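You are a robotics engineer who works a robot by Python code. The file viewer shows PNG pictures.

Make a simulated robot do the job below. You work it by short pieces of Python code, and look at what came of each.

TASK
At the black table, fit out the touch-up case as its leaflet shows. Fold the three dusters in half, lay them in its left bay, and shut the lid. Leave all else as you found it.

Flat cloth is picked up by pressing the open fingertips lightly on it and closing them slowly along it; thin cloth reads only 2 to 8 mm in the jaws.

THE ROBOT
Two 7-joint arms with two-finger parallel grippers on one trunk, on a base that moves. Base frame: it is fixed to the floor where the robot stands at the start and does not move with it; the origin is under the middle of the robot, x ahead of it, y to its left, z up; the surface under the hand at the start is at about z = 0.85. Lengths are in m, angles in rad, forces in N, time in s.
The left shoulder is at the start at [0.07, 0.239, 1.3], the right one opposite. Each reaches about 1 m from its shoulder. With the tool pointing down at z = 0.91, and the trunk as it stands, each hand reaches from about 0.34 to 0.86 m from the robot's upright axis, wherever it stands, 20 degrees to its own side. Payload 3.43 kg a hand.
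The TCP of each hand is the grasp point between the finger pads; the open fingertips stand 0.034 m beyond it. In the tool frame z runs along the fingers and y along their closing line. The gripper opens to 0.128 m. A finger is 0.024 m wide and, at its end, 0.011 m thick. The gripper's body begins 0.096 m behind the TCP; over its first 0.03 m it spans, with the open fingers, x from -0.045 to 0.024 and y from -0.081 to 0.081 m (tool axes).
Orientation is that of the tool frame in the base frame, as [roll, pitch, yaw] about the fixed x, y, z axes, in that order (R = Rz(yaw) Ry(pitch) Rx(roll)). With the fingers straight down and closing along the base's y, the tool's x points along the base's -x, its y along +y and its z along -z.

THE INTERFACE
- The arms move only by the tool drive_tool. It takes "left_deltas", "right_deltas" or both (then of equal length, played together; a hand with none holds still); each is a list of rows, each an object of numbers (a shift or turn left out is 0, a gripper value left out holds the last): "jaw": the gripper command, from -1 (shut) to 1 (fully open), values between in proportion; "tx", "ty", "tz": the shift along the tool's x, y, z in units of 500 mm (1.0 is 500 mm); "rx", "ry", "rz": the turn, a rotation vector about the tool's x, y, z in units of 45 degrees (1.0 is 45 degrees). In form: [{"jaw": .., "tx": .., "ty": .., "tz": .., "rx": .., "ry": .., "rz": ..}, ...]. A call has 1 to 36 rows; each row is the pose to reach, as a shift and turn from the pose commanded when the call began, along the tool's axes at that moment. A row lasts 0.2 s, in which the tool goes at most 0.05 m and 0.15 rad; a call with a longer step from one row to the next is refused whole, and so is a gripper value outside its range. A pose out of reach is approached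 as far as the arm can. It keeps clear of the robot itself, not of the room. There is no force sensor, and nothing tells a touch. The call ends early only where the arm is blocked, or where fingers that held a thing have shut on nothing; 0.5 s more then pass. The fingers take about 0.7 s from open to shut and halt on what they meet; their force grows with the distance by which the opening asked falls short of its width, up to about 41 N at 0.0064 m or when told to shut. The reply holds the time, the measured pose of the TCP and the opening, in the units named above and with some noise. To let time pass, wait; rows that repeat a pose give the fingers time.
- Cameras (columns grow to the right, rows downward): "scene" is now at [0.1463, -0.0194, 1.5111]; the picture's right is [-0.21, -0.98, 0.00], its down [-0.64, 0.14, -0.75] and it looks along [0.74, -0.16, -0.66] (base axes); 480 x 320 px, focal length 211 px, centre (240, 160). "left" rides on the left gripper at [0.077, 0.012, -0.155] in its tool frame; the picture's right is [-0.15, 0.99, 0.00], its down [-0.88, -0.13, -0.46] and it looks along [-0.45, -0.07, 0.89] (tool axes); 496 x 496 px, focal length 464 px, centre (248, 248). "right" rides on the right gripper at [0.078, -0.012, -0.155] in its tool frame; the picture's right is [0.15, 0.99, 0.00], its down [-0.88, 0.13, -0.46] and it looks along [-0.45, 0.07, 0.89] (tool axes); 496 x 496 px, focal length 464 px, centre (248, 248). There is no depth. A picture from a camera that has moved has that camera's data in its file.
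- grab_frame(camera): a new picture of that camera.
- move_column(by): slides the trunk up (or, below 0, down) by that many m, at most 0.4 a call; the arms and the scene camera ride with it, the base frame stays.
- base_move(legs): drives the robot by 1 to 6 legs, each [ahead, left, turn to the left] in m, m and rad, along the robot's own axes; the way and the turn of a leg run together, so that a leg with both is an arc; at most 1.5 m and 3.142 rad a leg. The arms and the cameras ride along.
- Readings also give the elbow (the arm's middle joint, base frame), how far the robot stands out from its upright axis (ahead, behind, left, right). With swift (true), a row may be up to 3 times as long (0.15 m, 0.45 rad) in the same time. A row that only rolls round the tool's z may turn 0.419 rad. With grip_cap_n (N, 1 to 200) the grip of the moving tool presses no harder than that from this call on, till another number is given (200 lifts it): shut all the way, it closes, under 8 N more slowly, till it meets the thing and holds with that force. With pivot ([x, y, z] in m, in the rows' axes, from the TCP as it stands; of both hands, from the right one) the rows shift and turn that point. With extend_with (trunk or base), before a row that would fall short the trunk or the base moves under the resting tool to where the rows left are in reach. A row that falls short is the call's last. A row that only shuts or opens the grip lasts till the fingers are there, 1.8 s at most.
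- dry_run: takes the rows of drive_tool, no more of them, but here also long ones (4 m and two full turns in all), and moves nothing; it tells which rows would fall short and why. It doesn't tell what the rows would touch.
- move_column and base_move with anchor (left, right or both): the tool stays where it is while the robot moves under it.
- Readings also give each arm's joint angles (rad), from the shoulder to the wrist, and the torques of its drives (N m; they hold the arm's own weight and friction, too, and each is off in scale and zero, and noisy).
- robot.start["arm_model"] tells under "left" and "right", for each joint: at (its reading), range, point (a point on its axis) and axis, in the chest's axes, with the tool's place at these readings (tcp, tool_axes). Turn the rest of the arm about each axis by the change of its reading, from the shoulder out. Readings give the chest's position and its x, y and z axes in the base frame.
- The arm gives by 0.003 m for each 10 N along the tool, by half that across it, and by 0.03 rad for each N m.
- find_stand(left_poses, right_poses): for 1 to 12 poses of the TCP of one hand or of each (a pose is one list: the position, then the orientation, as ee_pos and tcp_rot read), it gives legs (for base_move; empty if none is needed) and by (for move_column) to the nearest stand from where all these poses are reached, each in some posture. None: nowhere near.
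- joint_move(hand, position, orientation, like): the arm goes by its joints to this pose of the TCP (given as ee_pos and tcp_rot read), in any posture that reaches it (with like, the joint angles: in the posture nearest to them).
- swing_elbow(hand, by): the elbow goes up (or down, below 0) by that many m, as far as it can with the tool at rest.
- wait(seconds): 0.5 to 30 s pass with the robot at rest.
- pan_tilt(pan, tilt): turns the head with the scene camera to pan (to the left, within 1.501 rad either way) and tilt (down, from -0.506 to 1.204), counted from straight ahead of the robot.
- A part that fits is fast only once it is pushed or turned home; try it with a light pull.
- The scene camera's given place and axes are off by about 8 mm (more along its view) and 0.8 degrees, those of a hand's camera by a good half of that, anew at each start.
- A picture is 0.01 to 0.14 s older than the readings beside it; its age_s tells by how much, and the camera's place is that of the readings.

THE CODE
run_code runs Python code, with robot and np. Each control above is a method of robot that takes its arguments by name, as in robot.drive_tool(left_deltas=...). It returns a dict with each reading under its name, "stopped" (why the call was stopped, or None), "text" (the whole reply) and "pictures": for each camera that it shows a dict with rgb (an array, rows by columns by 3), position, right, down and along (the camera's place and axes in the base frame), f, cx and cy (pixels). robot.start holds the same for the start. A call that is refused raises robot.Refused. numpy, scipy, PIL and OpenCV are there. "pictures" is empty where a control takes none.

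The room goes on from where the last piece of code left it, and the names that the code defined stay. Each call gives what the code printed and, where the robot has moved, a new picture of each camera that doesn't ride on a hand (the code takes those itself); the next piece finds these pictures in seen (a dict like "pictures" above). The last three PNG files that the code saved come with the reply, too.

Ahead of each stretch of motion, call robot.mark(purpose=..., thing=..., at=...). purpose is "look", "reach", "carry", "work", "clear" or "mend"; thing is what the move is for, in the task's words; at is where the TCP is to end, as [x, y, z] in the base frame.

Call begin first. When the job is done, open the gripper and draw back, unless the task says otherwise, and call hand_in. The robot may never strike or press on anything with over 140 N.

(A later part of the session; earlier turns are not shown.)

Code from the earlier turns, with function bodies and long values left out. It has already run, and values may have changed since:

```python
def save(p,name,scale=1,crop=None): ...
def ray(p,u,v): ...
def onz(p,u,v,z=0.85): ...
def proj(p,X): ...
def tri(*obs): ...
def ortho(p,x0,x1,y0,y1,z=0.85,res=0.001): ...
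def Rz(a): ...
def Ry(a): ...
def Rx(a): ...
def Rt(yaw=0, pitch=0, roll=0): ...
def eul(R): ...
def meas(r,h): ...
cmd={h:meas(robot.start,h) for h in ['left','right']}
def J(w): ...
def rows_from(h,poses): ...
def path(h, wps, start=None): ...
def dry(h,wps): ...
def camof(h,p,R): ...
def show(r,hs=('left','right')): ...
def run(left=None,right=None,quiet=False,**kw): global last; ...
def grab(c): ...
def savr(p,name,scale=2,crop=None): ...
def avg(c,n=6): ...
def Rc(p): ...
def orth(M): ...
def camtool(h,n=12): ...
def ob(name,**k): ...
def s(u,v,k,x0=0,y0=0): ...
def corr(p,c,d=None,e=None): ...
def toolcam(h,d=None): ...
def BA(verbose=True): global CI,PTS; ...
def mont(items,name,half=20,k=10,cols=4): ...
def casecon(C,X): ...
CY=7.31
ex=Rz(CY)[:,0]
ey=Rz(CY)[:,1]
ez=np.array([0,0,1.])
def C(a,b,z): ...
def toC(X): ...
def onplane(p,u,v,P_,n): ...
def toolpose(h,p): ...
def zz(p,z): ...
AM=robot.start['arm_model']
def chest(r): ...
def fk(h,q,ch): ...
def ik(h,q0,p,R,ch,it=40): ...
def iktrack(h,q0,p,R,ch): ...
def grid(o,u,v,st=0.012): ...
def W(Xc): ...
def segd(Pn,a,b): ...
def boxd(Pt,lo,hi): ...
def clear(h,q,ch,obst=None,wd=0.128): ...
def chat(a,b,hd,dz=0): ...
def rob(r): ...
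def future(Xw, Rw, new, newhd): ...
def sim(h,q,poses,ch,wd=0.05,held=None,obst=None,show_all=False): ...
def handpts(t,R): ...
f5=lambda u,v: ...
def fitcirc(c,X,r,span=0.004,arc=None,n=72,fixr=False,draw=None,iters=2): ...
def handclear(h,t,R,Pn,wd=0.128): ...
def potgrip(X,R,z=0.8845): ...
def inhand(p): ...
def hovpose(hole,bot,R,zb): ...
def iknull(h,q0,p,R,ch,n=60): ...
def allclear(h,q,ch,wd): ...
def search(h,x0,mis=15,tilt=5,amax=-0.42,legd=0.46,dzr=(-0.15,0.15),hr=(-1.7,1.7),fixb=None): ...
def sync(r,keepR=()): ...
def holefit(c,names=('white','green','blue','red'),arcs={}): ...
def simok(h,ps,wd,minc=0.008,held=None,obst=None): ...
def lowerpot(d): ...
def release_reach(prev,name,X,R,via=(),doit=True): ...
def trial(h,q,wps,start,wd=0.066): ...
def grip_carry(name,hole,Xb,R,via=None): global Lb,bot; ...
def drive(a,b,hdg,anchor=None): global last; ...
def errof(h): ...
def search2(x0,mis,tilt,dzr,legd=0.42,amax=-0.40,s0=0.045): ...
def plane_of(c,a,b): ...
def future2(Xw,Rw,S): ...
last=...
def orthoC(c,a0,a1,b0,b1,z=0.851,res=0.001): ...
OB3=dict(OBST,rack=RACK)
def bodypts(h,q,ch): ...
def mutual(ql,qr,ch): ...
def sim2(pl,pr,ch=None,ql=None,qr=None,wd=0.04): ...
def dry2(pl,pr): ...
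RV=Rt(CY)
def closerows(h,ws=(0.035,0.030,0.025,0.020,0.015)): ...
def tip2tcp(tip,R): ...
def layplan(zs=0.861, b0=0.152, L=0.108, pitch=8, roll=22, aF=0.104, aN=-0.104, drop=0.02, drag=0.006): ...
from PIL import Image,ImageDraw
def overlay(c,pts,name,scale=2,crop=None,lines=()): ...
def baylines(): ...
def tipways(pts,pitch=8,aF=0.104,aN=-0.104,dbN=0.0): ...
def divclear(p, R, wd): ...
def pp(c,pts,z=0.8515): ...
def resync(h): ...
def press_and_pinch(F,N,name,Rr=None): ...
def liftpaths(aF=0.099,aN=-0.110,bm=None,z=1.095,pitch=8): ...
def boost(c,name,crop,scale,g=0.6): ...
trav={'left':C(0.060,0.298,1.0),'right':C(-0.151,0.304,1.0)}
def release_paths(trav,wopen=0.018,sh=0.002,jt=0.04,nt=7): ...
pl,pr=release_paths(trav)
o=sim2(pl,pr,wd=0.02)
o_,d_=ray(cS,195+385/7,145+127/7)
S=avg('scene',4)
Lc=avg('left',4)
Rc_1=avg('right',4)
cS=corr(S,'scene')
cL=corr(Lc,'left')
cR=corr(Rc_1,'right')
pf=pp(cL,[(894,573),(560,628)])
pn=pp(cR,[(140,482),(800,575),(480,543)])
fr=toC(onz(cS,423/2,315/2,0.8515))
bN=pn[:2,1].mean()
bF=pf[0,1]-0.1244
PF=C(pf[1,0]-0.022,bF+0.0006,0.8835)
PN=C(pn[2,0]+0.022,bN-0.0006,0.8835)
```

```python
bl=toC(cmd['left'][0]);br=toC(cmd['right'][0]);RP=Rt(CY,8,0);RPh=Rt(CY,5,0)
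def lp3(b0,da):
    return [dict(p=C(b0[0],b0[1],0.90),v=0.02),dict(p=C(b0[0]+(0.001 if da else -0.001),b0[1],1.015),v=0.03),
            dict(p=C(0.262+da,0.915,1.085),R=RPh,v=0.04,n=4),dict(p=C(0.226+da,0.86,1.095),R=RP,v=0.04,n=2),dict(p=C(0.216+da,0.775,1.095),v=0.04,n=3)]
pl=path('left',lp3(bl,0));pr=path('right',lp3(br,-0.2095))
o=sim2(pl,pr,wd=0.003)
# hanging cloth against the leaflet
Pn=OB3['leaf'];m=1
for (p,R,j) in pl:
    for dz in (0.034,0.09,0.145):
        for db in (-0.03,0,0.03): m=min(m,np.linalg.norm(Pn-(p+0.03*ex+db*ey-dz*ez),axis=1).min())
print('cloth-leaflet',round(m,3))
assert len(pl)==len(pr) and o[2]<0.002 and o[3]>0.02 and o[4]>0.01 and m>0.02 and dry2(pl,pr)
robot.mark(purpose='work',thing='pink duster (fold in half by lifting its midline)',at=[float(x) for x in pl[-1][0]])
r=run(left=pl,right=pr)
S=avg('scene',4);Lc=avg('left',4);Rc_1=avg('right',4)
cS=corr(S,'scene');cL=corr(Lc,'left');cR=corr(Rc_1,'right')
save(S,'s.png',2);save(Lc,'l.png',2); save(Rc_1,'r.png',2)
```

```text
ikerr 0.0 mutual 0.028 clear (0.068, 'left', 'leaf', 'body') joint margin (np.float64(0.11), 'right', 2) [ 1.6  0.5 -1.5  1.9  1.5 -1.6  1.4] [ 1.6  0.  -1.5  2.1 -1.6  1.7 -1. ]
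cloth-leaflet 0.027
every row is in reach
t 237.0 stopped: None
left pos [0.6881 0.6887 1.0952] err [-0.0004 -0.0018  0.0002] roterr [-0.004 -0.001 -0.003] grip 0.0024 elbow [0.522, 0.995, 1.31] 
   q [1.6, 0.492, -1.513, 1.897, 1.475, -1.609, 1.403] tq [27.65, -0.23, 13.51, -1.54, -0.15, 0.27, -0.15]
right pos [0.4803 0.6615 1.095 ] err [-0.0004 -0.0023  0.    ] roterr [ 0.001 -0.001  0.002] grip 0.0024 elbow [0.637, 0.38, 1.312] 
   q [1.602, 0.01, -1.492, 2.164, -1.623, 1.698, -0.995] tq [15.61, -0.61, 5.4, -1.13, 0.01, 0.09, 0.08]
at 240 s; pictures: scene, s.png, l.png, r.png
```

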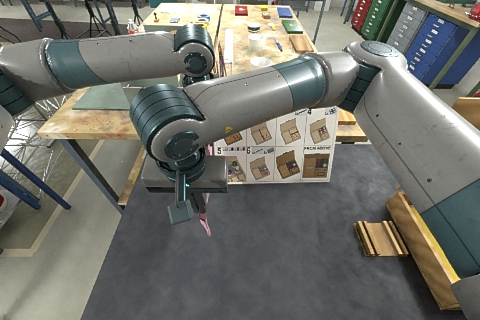

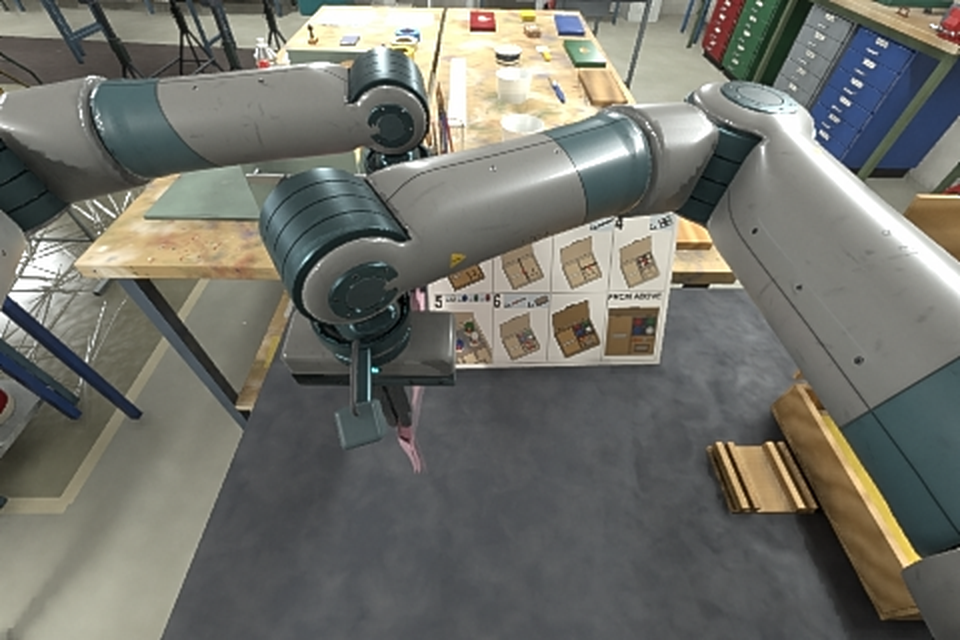

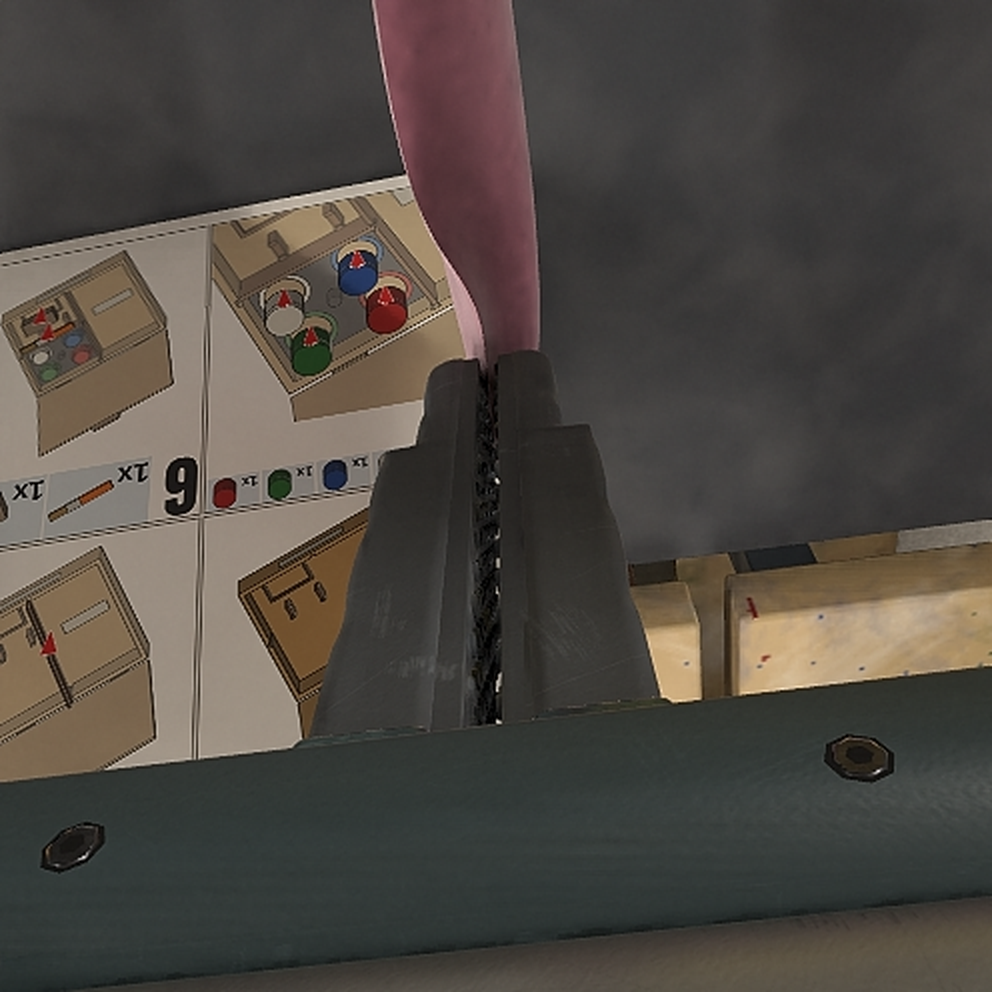

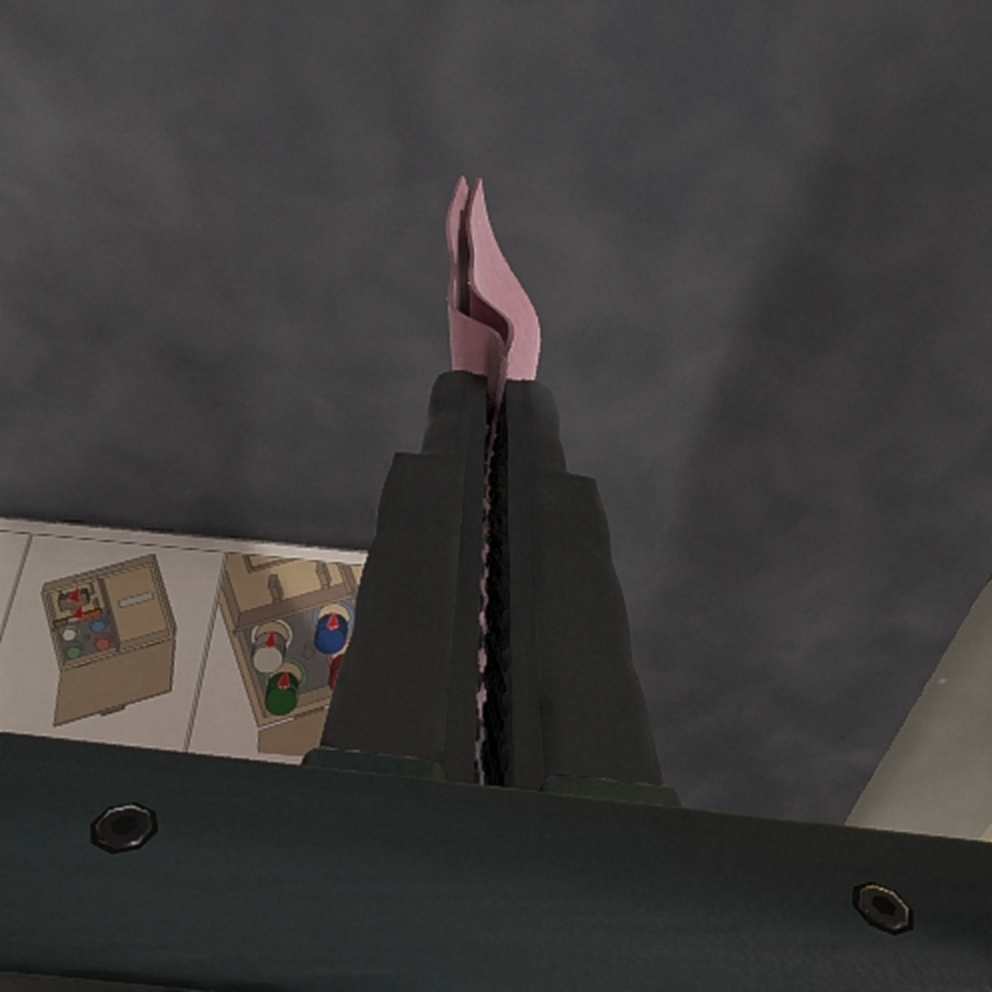

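```python
HA,HZ=0.152,0.929
def lidpose(th,pitch,rad=0.319,dep=0.012,b=0.0,off=0.0):
    t=np.radians(th);g=C(HA-rad*np.cos(t)+off*np.sin(t),b,HZ+rad*np.sin(t)+off*np.cos(t));R=Rt(CY,pitch,0)
    return g-(0.034-dep)*R[:,2],R
ql=np.array(last['left_joint angles']);qr=np.array(last['right_joint angles'])
for st in [(-0.542,0.066,0),(-0.58,0.066,0),(-0.61,0.06,0)]:
    ch=chat(*st,-0.002);print(st)
    lp=tipways([(0.158,1.06,0,0.03),(0.158,0.98,0,0.03),(0.05,0.89,15,0.03)],aF=0.107,aN=-0.102)
    w=lambda h:[(d['p'],d['R'],-1.0) for d in lp[h]]
    o=sim2(w('left'),w('right'),ch,ql,qr,0.003)
    for p0,p1 in ((30,30),(45,20),(25,40)):
        ps=[lidpose(th,p1+(p0-p1)*th/104)+(0.,) for th in np.linspace(104,0,14)]
        q=o[0];em=0;mj=(9,0);rg=np.array(AM['left']['range'])
        for p,R,j in [(C(0.08,0.03,1.1),Rt(CY,15,0),0)]+ps:
            q,e=iktrack('left',q,p,R,ch);em=max(em,e);m=np.minimum(q-rg[:,0],rg[:,1]-q)
            if m.min()<mj[0]: mj=(round(m.min(),2),m.argmin()+1)
        print('  ',p0,p1,round(em,4),mj,q.round(1))
```

```text
(-0.542, 0.066, 0)
ikerr 0.0 mutual 0.032 clear (0.019, 'left', 'lid', 'plug') joint margin (np.float64(0.26), 'right', 4) [ 1.4  0.  -1.7  1.3  1.2 -1.6  1.3] [ 1.3  0.5 -1.7  2.3 -2.1  1.3 -1.4]
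   30 30 0.0 (np.float64(0.16), np.int64(6)) [ 1.4 -0.1 -2.   2.3  0.9 -1.8  2.5]
   45 20 0.0 (np.float64(0.16), np.int64(6)) [ 1.4 -0.  -1.8  2.3  1.  -1.7  2.3]
   25 40 0.0 (np.float64(0.07), np.int64(6)) [ 1.4 -0.2 -2.1  2.3  0.8 -1.9  2.6]
(-0.58, 0.066, 0)
ikerr 0.0 mutual 0.032 clear (0.019, 'left', 'lid', 'plug') joint margin (np.float64(0.35), 'right', 6) [ 1.4 -0.  -1.7  1.1  1.3 -1.6  1.2] [ 1.3  0.5 -1.7  2.2 -2.1  1.3 -1.5]
   30 30 0.0 (np.float64(0.2), np.int64(6)) [ 1.4 -0.  -1.9  2.2  0.9 -1.8  2.3]
   45 20 0.0 (np.float64(0.21), np.int64(6)) [ 1.4  0.  -1.8  2.2  1.  -1.7  2.2]
   25 40 0.0 (np.float64(0.12), np.int64(6)) [ 1.4 -0.1 -2.1  2.3  0.7 -1.9  2.5]
(-0.61, 0.06, 0)
ikerr 0.0001 mutual 0.032 clear (0.019, 'left', 'lid', 'plug') joint margin (np.float64(0.36), 'right', 6) [ 1.4 -0.  -1.7  1.   1.3 -1.5  1.1] [ 1.3  0.5 -1.7  2.1 -2.   1.2 -1.5]
   30 30 0.0 (np.float64(0.24), np.int64(6)) [ 1.4  0.  -1.9  2.2  0.8 -1.7  2.2]
   45 20 0.0 (np.float64(0.25), np.int64(6)) [ 1.4  0.1 -1.8  2.1  1.  -1.6  2.1]
   25 40 0.0 (np.float64(0.16), np.int64(6)) [ 1.4 -0.1 -2.   2.2  0.7 -1.8  2.4]
at 240 s; pictures: none, as the robot has not moved
```

```python
robot.mark(purpose='carry',thing='pink duster',at=[float(x) for x in C(0.025,0.157,1.095)])
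r=drive(-0.565,0.066,0)
print(toC(cmd['left'][0]),toC(cmd['right'][0]),errof('left'),errof('right'),r['left_grip_width'],r['right_grip_width'])
S=avg('scene',4);Lc=avg('left',4);Rc_1=avg('right',4)
cS=corr(S,'scene');cL=corr(Lc,'left');cR=corr(Rc_1,'right')
overlay(cS,[],'s.png',6,(160,130,330,260),baylines())
overlay(cL,[],'l.png',2,None,baylines());overlay(cR,[],'r.png',2,None,baylines())
```

```text
t 243.6 base [-0.5677  0.0664  0.    ] 0.13845133670070275 [0.62, 0.3, 0.48, 0.3] stopped None
[0.0215 0.1611 1.0948] [-0.1878  0.1603  1.0946] [ 0.0003 -0.0017  0.0001] [ 0.     -0.0015  0.0001] 0.0024 0.0024
at 245 s; pictures: scene, s.png, l.png, r.png
```

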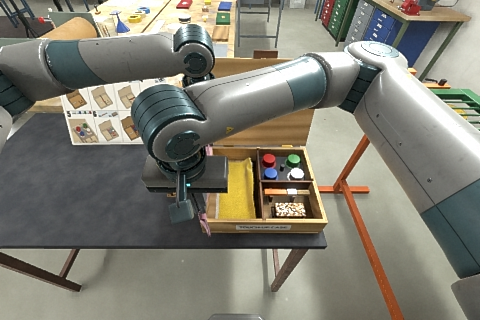

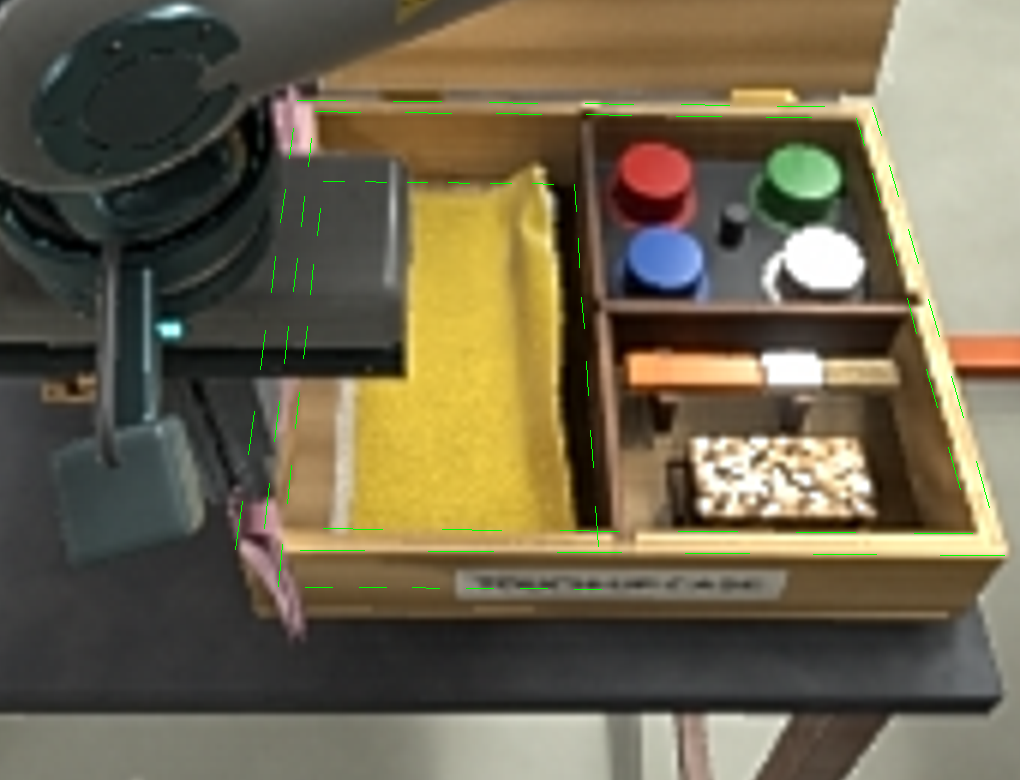

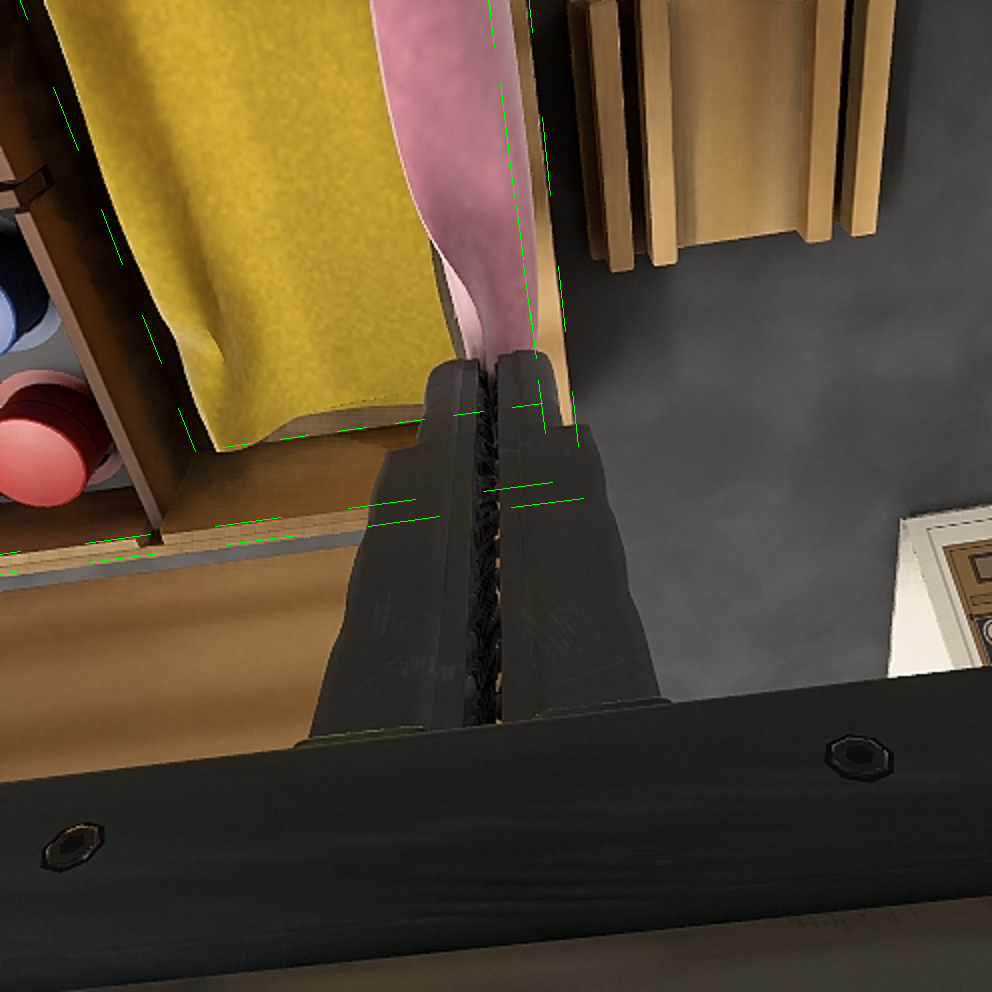

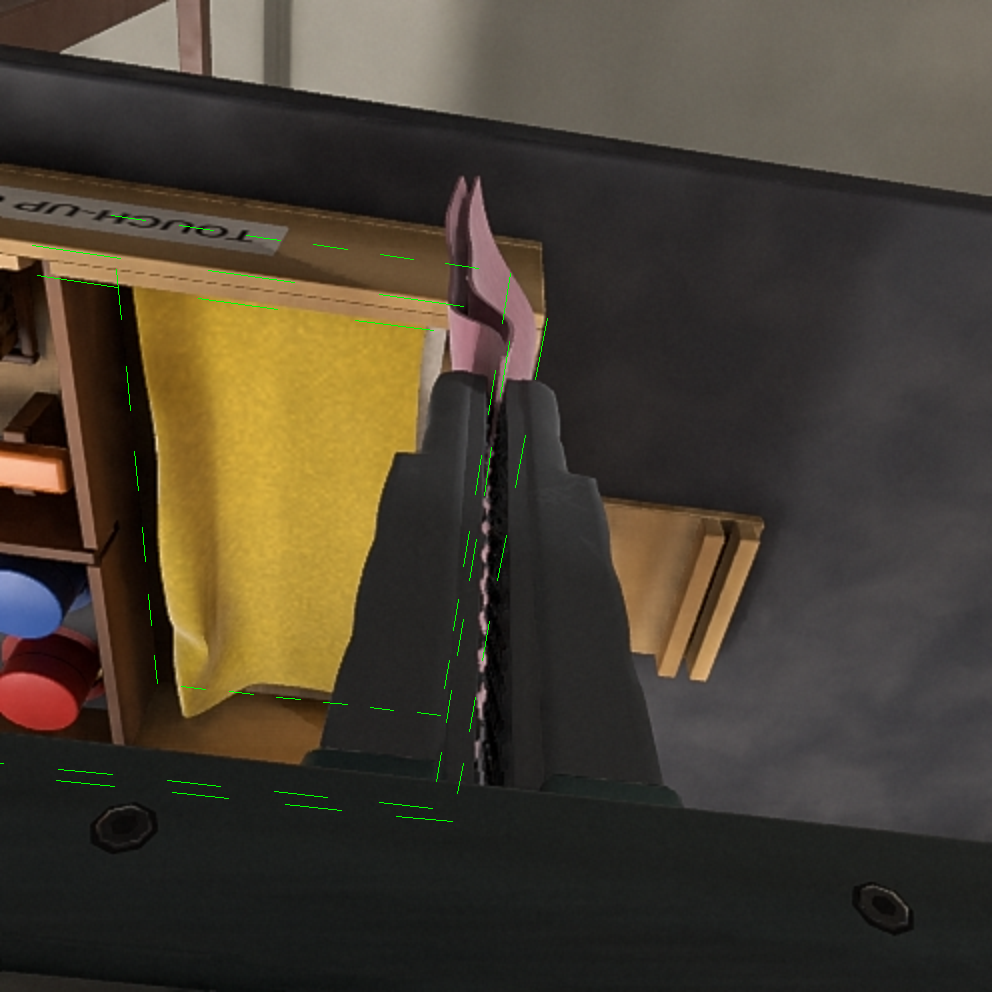

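```python
X,e=tri((cL,218/2,450/2),(cR,184/2,716/2),(cS,160+536/6,130+165/6));print('ear',toC(X).round(4),e)
X,e=tri((cL,222/2,352/2),(cR,207/2,645/2),(cS,160+524/6,130+228/6));print('ridge',toC(X).round(4),e)
X,e=tri((cR,462/2,175/2),(cS,160+301/6,130+638/6));print('pink near corner',toC(X).round(4),e)
X,e=tri((cR,479/2,176/2),(cS,160+291/6,130+636/6));print('pink near corner',toC(X).round(4),e)
for z in (0.95,1.0,1.05): print(z,toC(onz(cL,372/2,0,z)).round(3),toC(onz(cL,512/2,0,z)).round(3),toC(onz(cL,538/2,300/2,z)).round(3))
boost(cL,'l.png',(20,80,260,280),4);boost(cR,'r.png',(50,130,250,380),4)
```

```text
ear [0.1184 0.0308 0.9013] [0.0003, 0.0009, 0.0011]
ridge [0.0838 0.0387 0.8809] [0.0004, 0.0008, 0.0012]
pink near corner [-0.2019  0.1442  0.9489] [0.0011, 0.0011]
pink near corner [-0.2022  0.1489  0.9503] [0.0018, 0.0018]
0.95 [-0.043  0.137  0.95 ] [-0.037  0.175  0.95 ] [0.051 0.172 0.95 ]
1.0 [-0.048  0.143  1.   ] [-0.043  0.174  1.   ] [0.03  0.172 1.   ]
1.05 [-0.053  0.149  1.05 ] [-0.049  0.173  1.05 ] [0.008 0.171 1.05 ]
at 245 s; pictures: l.png, r.png
```

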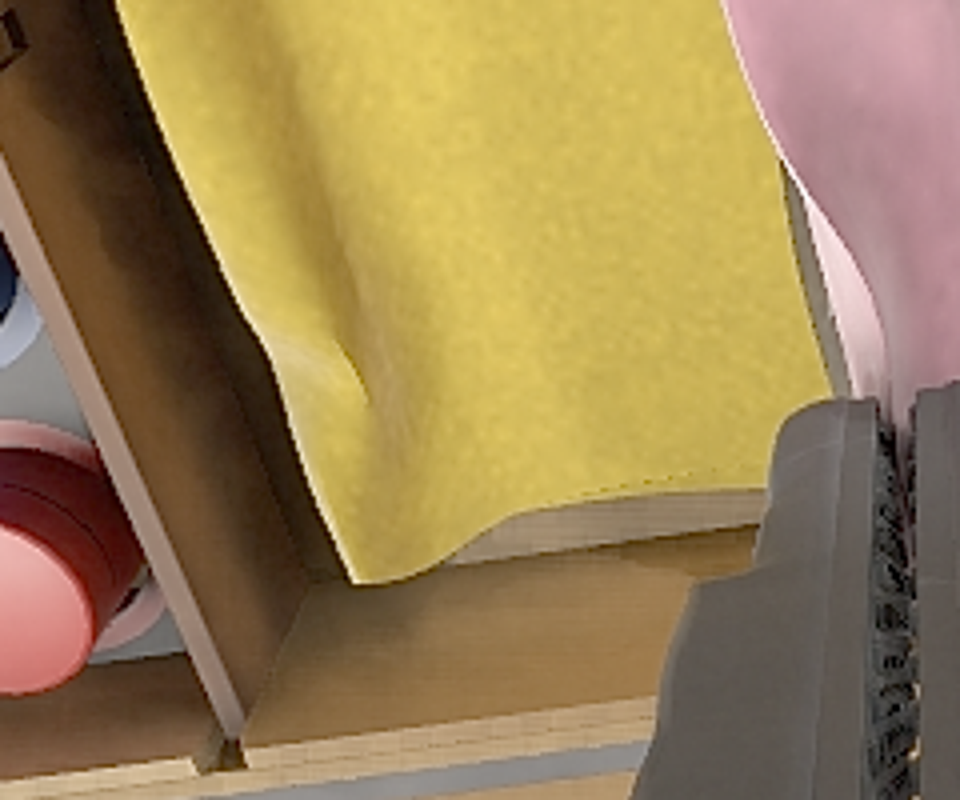

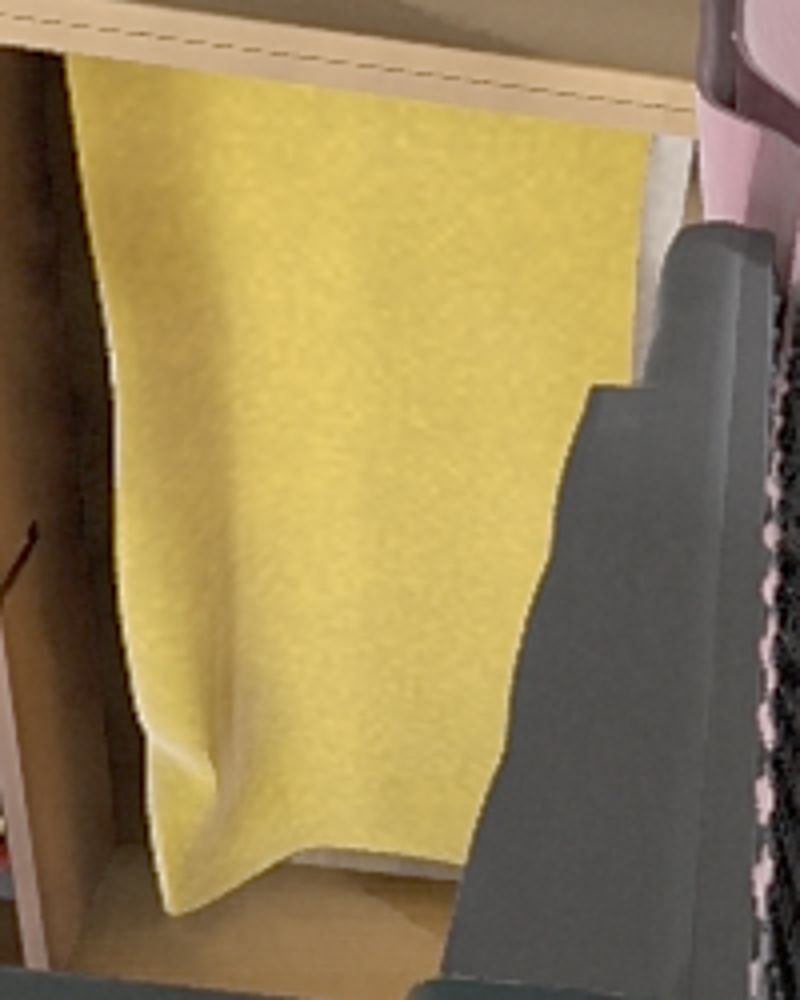

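```python
pts=[(0.149,1.052,0,0.018),(0.149,0.984,0,0.024),(0.143,0.972,1,0.02),(0.129,0.962,4,0.02),(0.048,0.887,20,0.02)]
lp=tipways(pts,aF=0.106,aN=-0.1035)
for h in lp:
    lp[h][0]['n']=5
    lp[h].insert(1,dict(p=lp[h][0]['p']-0.010*ez,v=0.011))
pl=path('left',lp['left']);pr=path('right',lp['right'])
print(len(pl),len(pr),[divclear(p,R,0.003) for p,R,j in pl[-2:]])
o=sim2(pl,pr,wd=0.003)
assert len(pl)==len(pr) and o[2]<0.002 and o[3]>0.02 and o[4]>0.01 and dry2(pl,pr)
robot.mark(purpose='carry',thing='pink duster',at=[float(x) for x in pl[-1][0]])
r=run(left=pl,right=pr)
S=avg('scene',6);Lc=avg('left',6);Rc_1=avg('right',6)
cS=corr(S,'scene');cL=corr(Lc,'left');cR=corr(Rc_1,'right')
boost(cL,'l.png',(130,0,496,280),3)
boost(cR,'r.png',(130,150,480,420),3)
boost(cS,'s.png',(195,145,275,240),10,0.8)
```

```text
17 17 [0.0347, 0.0145]
ikerr 0.0001 mutual 0.032 clear (0.017, 'left', 'lid', 'plug') joint margin (np.float64(0.3), 'right', 4) [ 1.4 -0.1 -1.8  1.1  1.3 -1.6  1.2] [ 1.2  0.6 -1.7  2.2 -2.1  1.2 -1.5]
every row is in reach
t 249.2 stopped: None
left pos [ 0.6697 -0.059   0.9183] err [ 0.0007 -0.0023 -0.0003] roterr [ 0.001 -0.004 -0.004] grip 0.0024 elbow [0.463, 0.133, 1.221] 
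   q [1.407, -0.063, -1.761, 1.133, 1.244, -1.621, 1.269] tq [30.98, -1.24, 11.41, -0.18, -0.42, -0.24, -0.04]
right pos [ 0.4621 -0.0873  0.9188] err [ 0.0009 -0.0039  0.0002] roterr [-0.004 -0.    -0.   ] grip 0.0024 elbow [0.476, -0.506, 1.169] 
   q [1.229, 0.602, -1.662, 2.227, -2.142, 1.185, -1.478] tq [14.44, 1.1, 5.19, 4.57, -0.15, -0.36, 0.09]
at 249 s; pictures: scene, l.png, r.png, s.png
```

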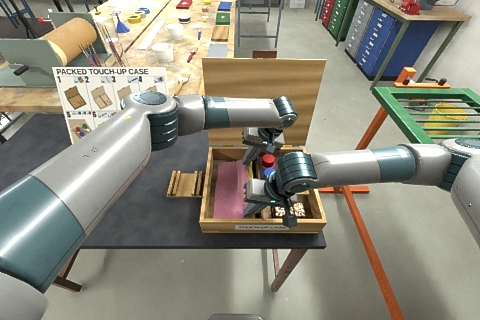

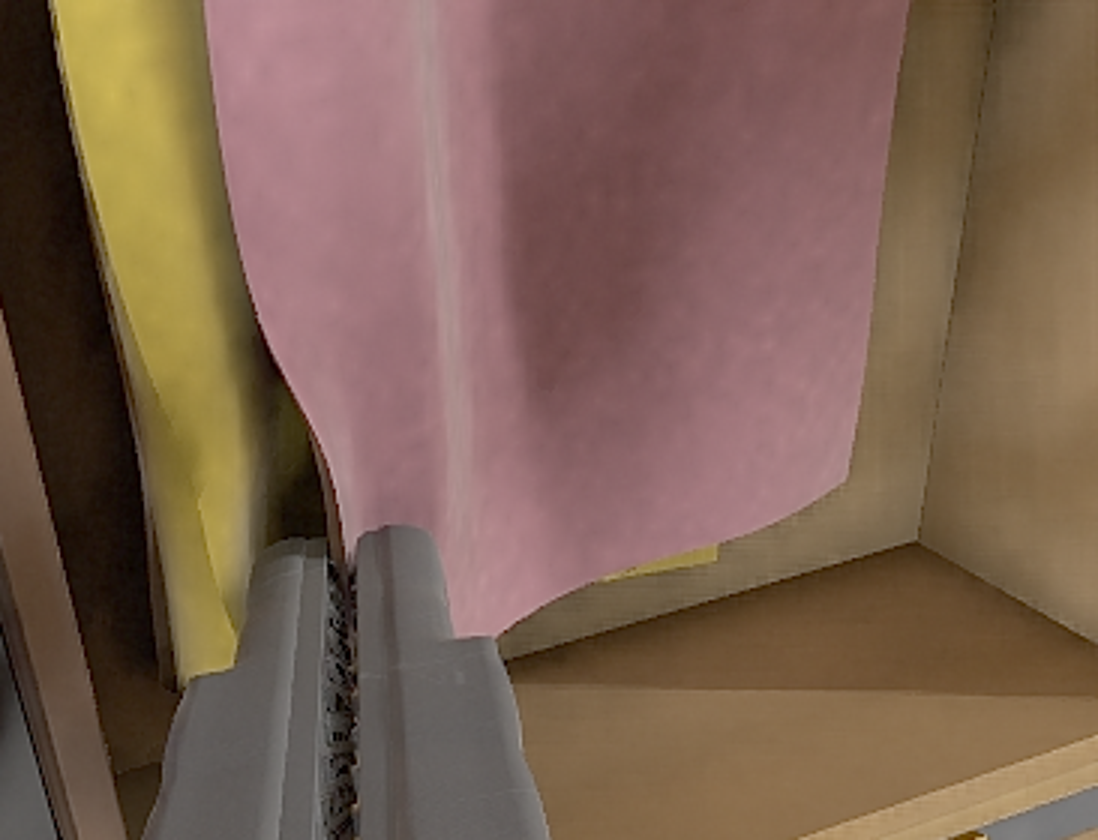

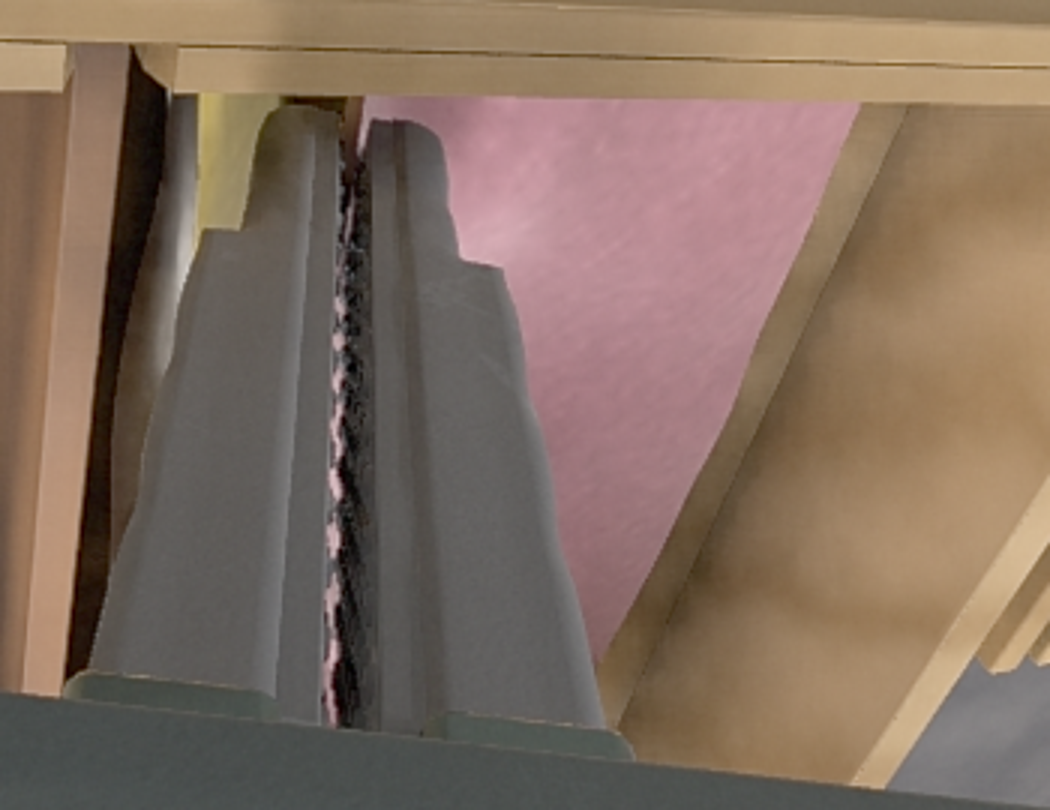

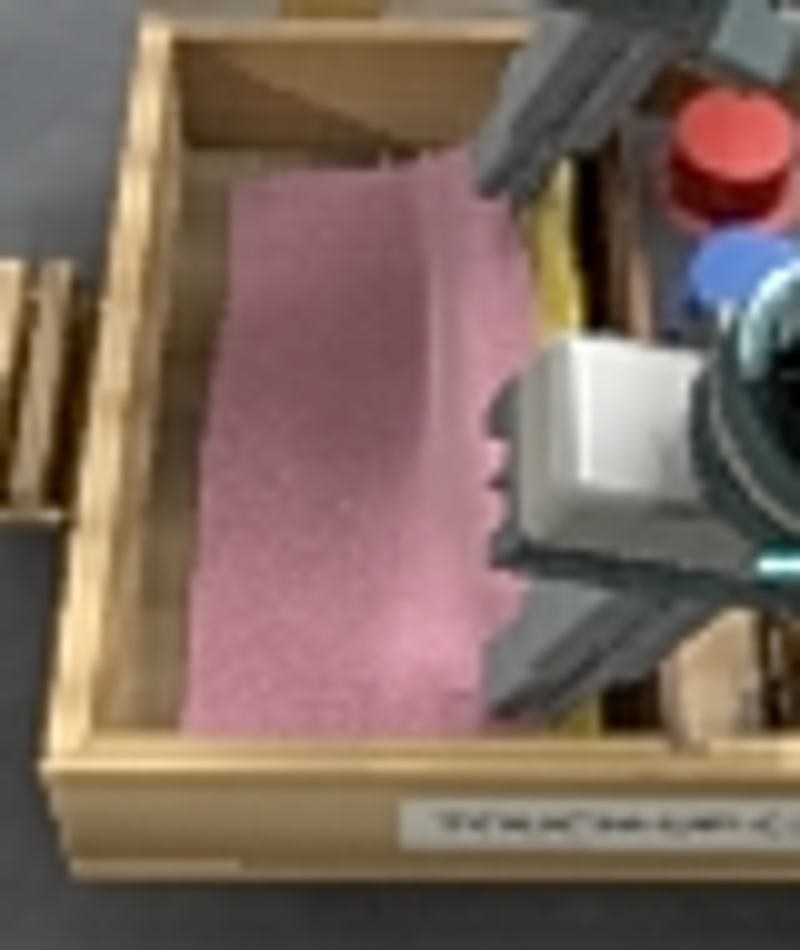

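```python
boost(cS,'s.png',(235,40,300,75),14,0.8)
def relrows(h,sh=0.005,wopen=0.018):
    p,R=cmd[h];p1=p+0.004*R[:,1];p2=p+sh*R[:,1]
    return [dict(p=p1,j=-1.0),dict(p=p2,j=J(wopen),n=2),dict(p=p2+0.012*ez,v=0.02),dict(p=p2+0.06*ez-0.004*ex,v=0.031)],p2
wl,p2l=relrows('left');wr,p2r=relrows('right')
pg,Rg=lidpose(103.5,40)
PRE=pg-0.075*Rg[:,2]
wl+=[dict(p=C(0.085,0.025,1.10),R=Rt(CY,10,8),n=3),dict(p=C(0.10,0.01,1.23),R=Rt(CY,24,0),j=J(0.11),n=3,v=0.048),dict(p=PRE,R=Rg,n=3)]
RPK=Rt(CY+35,20,0);PK=C(-0.215,-0.30,1.05)
wr+=[dict(p=C(-0.135,-0.07,1.04),R=Rt(CY+5,10,10),j=J(0.04),n=3),dict(p=PK,R=RPK,n=6)]
pl=path('left',wl);pr=path('right',wr)
print(len(pl),len(pr),toC(PRE),[divclear(p,R,0.018) for p,R,j in pr[1:6]])
o=sim2(pl,pr,wd=0.02)
sim('left',np.array(last['left_joint angles']),pl[8:],chest(last),0.11,obst=OB3)
sim('right',np.array(last['right_joint angles']),pr,chest(last),0.04,obst=OB3)
print(dry2(pl,pr))
```

```text
15 15 [0.1641 0.     1.3135] [0.0116, 0.0121, 0.0204, 0.0296, 0.04]
ikerr 0.0796 mutual 0.032 clear (0.018, 'left', 'lid', 'plug') joint margin (np.float64(0.03), 'right', 4) [ 1.9  0.1 -1.5  1.4  1.2 -1.6  1.3] [ 1.5  1.7 -1.6  2.5 -1.8  1.2 -2.8]
ikerr 0.0 {'lid': ('fing', 0.051, [0.143, 0.003, 1.286]), 'leaf': ('fing', 0.34, [0.085, 0.025, 1.1]), 'rack': ('fing', 0.504, [0.085, 0.025, 1.1])} [ 1.87  0.09 -1.46  1.41  1.17 -1.57  1.3 ]
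ikerr 0.0796 {'lid': ('plug', 0.222, [-0.108, 0.04, 0.92]), 'leaf': ('fing', 0.426, [-0.108, 0.04, 0.92]), 'rack': ('fing', 0.163, [-0.215, -0.3, 1.05])} [ 1.53  1.68 -1.63  2.48 -1.78  1.18 -2.79]
right hand would fall short: row 10, 11, 12, 13, 14, 15 (row 10: joint 4 at its end (1 is at the shoulder); short by 0.009 m and 0.017 rad; the last pose is in reach with the trunk moved by 0.15 m; with extend_with the robot looks for a place from which the rows are in reach)
False
at 249 s; pictures: scene, s.png
```

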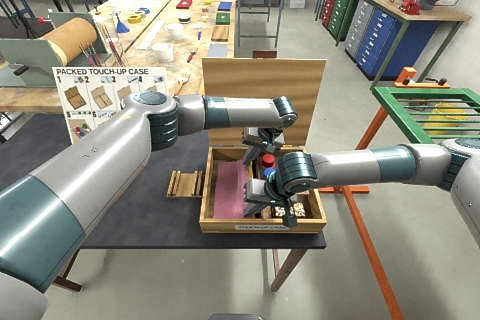

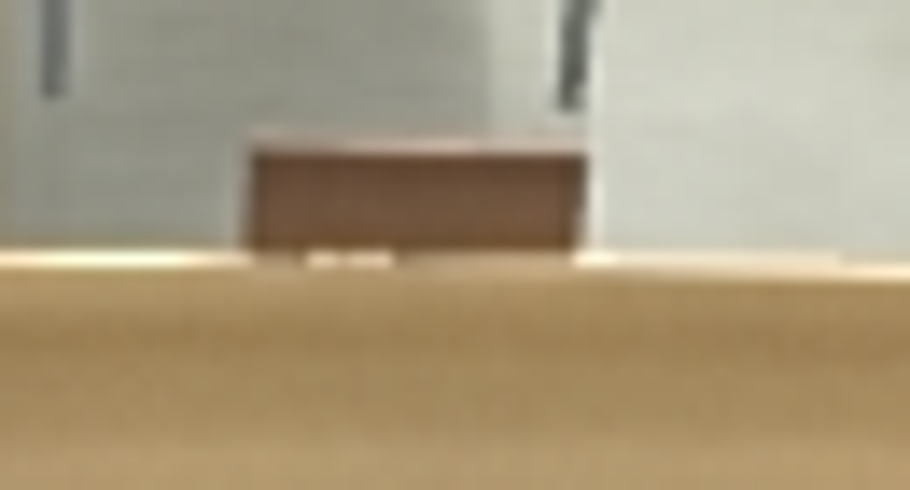

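```python
wr,p2r=relrows('right')
PK=C(-0.10,-0.32,1.03)
wr+=[dict(p=C(-0.105,-0.07,1.02),R=Rt(CY,5,10),j=J(0.04),n=3),dict(p=PK,R=RV,n=6)]
pr=path('right',wr)
o=sim2(pl,pr,wd=0.02)
assert o[2]<0.002 and o[3]>0.02 and o[4]>0.01 and dry2(pl,pr)
robot.mark(purpose='clear',thing='pink duster',at=[float(x) for x in pl[5][0]])
r=run(left=pl[:6],right=pr[:6],quiet=True)
Lmid=grab('left');Rmid=grab('right')
assert not r.get('stopped')
robot.mark(purpose='reach',thing='lid',at=[float(x) for x in pl[-1][0]])
r=run(left=pl[6:],right=pr[6:])
S=avg('scene',6);Lc=avg('left',6);Rc_1=avg('right',4)
cS=corr(S,'scene');cL=corr(Lc,'left');cR=corr(Rc_1,'right')
boost(cS,'s.png',(195,140,335,240),7,0.9);save(Lc,'l.png',2); save(Lmid,'lm.png',2)
```

```text
ikerr 0.0001 mutual 0.025 clear (0.018, 'left', 'lid', 'plug') joint margin (np.float64(0.2), 'right', 4) [ 1.9  0.1 -1.5  1.4  1.2 -1.6  1.3] [ 1.5  1.3 -1.6  2.2 -1.6  1.5 -2.2]
every row is in reach
t 255.0 stopped: None
left pos [ 0.7351 -0.0873  1.3135] err [-0.0006 -0.0025  0.    ] roterr [-0.005 -0.002 -0.002] grip 0.1094 elbow [0.445, 0.198, 1.428] 
   q [1.874, 0.091, -1.457, 1.429, 1.166, -1.587, 1.312] tq [29.36, 1.58, 12.04, -2.47, -0.77, 0.23, -0.08]
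right pos [ 0.5134 -0.4388  1.0297] err [-0.001  -0.003  -0.0003] roterr [-0.006 -0.005 -0.   ] grip 0.0403 elbow [0.31, -0.7131, 1.29] 
   q [1.541, 1.269, -1.62, 2.183, -1.628, 1.504, -2.224] tq [9.8, 0.02, 5.82, 0.77, -0.07, -0.07, 0.15]
at 255 s; pictures: scene, s.png, l.png, lm.png
```

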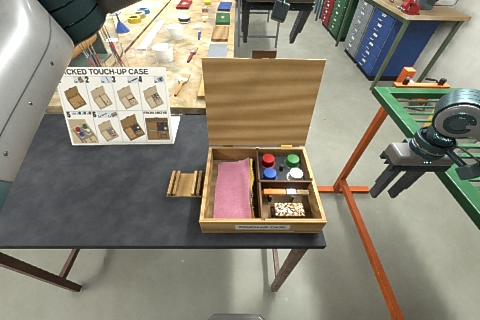

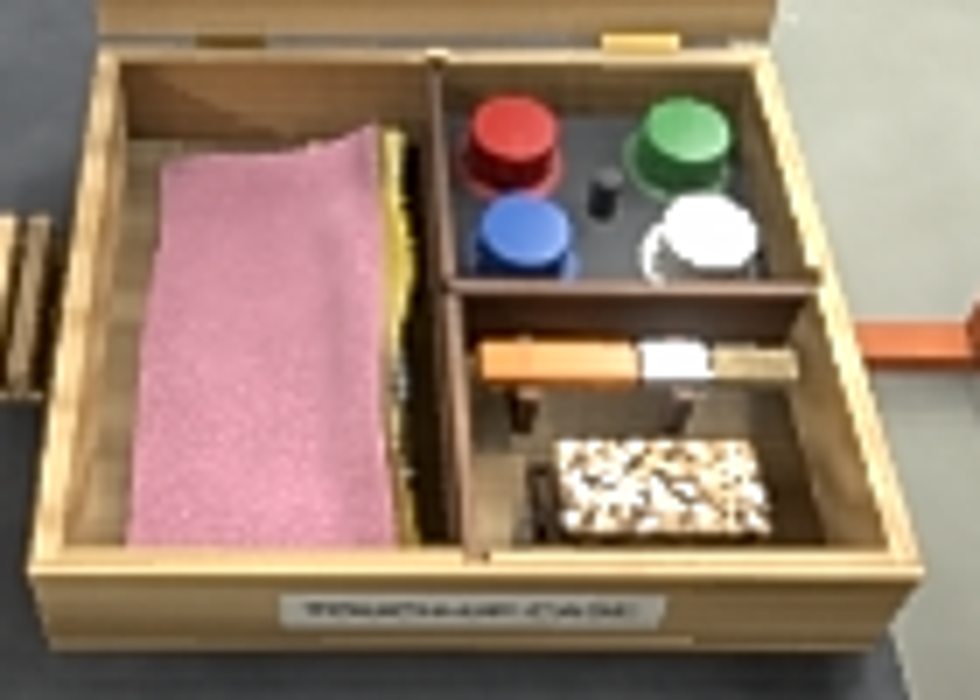

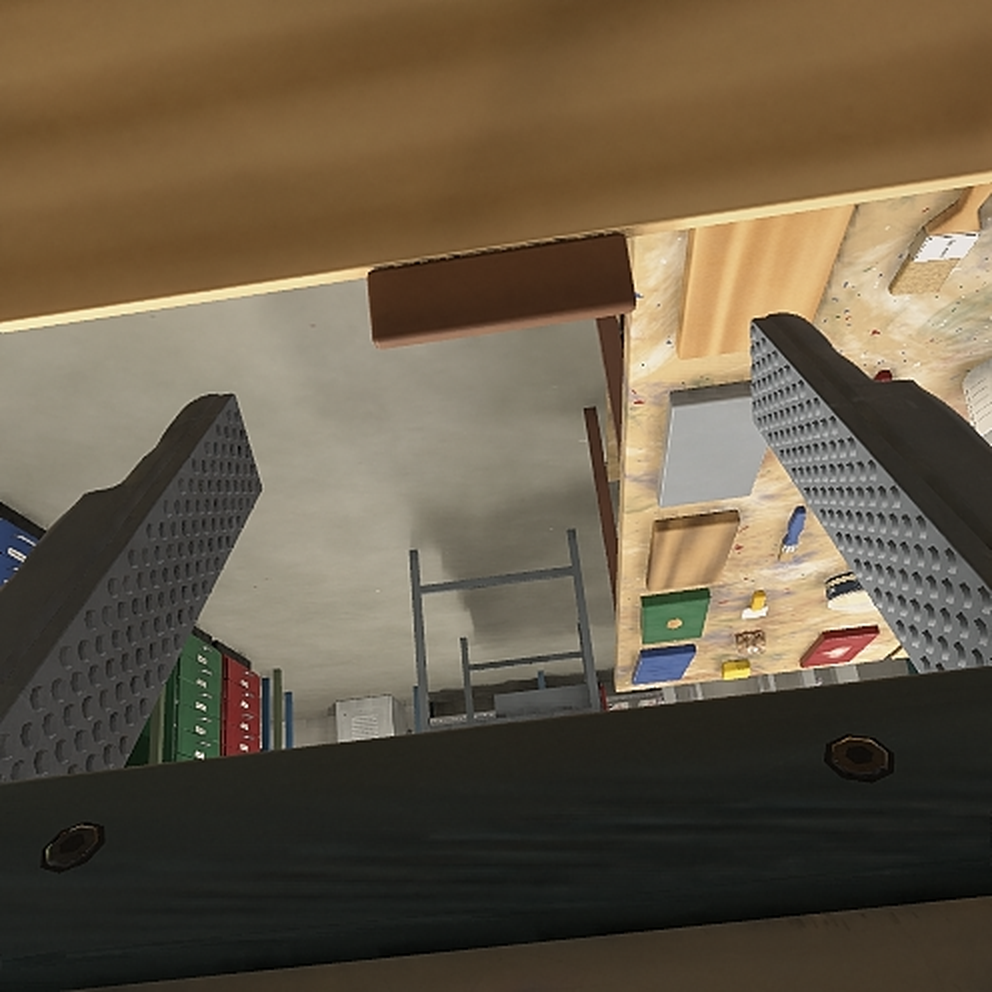

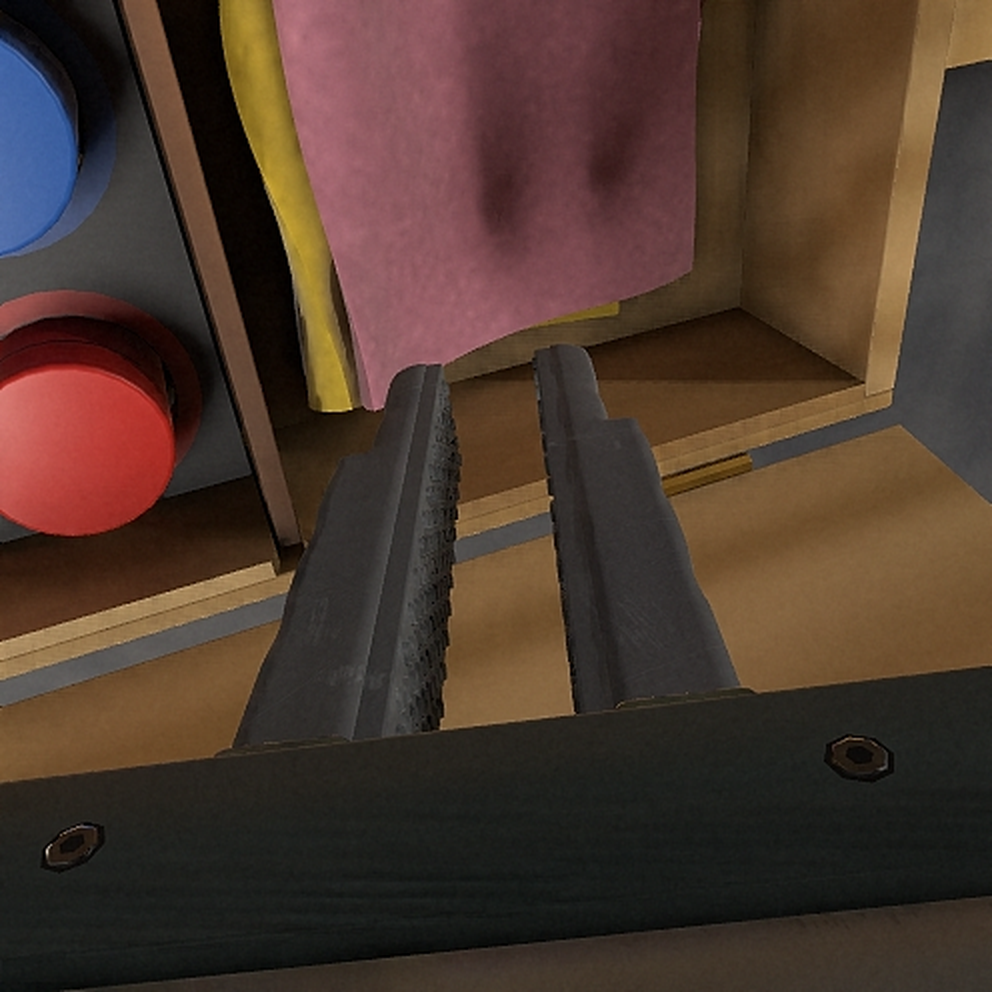

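```python
cM=corr(Lmid,'left')
X,e=tri((cM,368/2,409/2),(cS,195+375/7,140+125/7));print('pink ear',toC(X).round(4),e)
X,e=tri((cM,315/2,410/2),(cS,195+398/7,140+130/7));print('yellow ear',toC(X).round(4),e)
X,e=tri((cM,692/2,268/2),(cS,195+162/7,140+163/7));print('pink free corner',toC(X).round(4),e)
im=orthoC(cS,-0.16,0.16,-0.19,0.19,0.872,0.0005);Image.fromarray(im).save('o.png')
boost(cS,'s.png',(235,40,300,75),14,0.8);boost(cL,'l.png',(170,100,335,190),6,0.6)
```

```text
pink ear [0.1249 0.0307 0.8934] [0.0003, 0.0003]
yellow ear [0.1223 0.0175 0.8919] [0.0011, 0.0011]
pink free corner [0.1205 0.148  0.8652] [0.0003, 0.0003]
at 255 s; pictures: o.png, s.png, l.png
```

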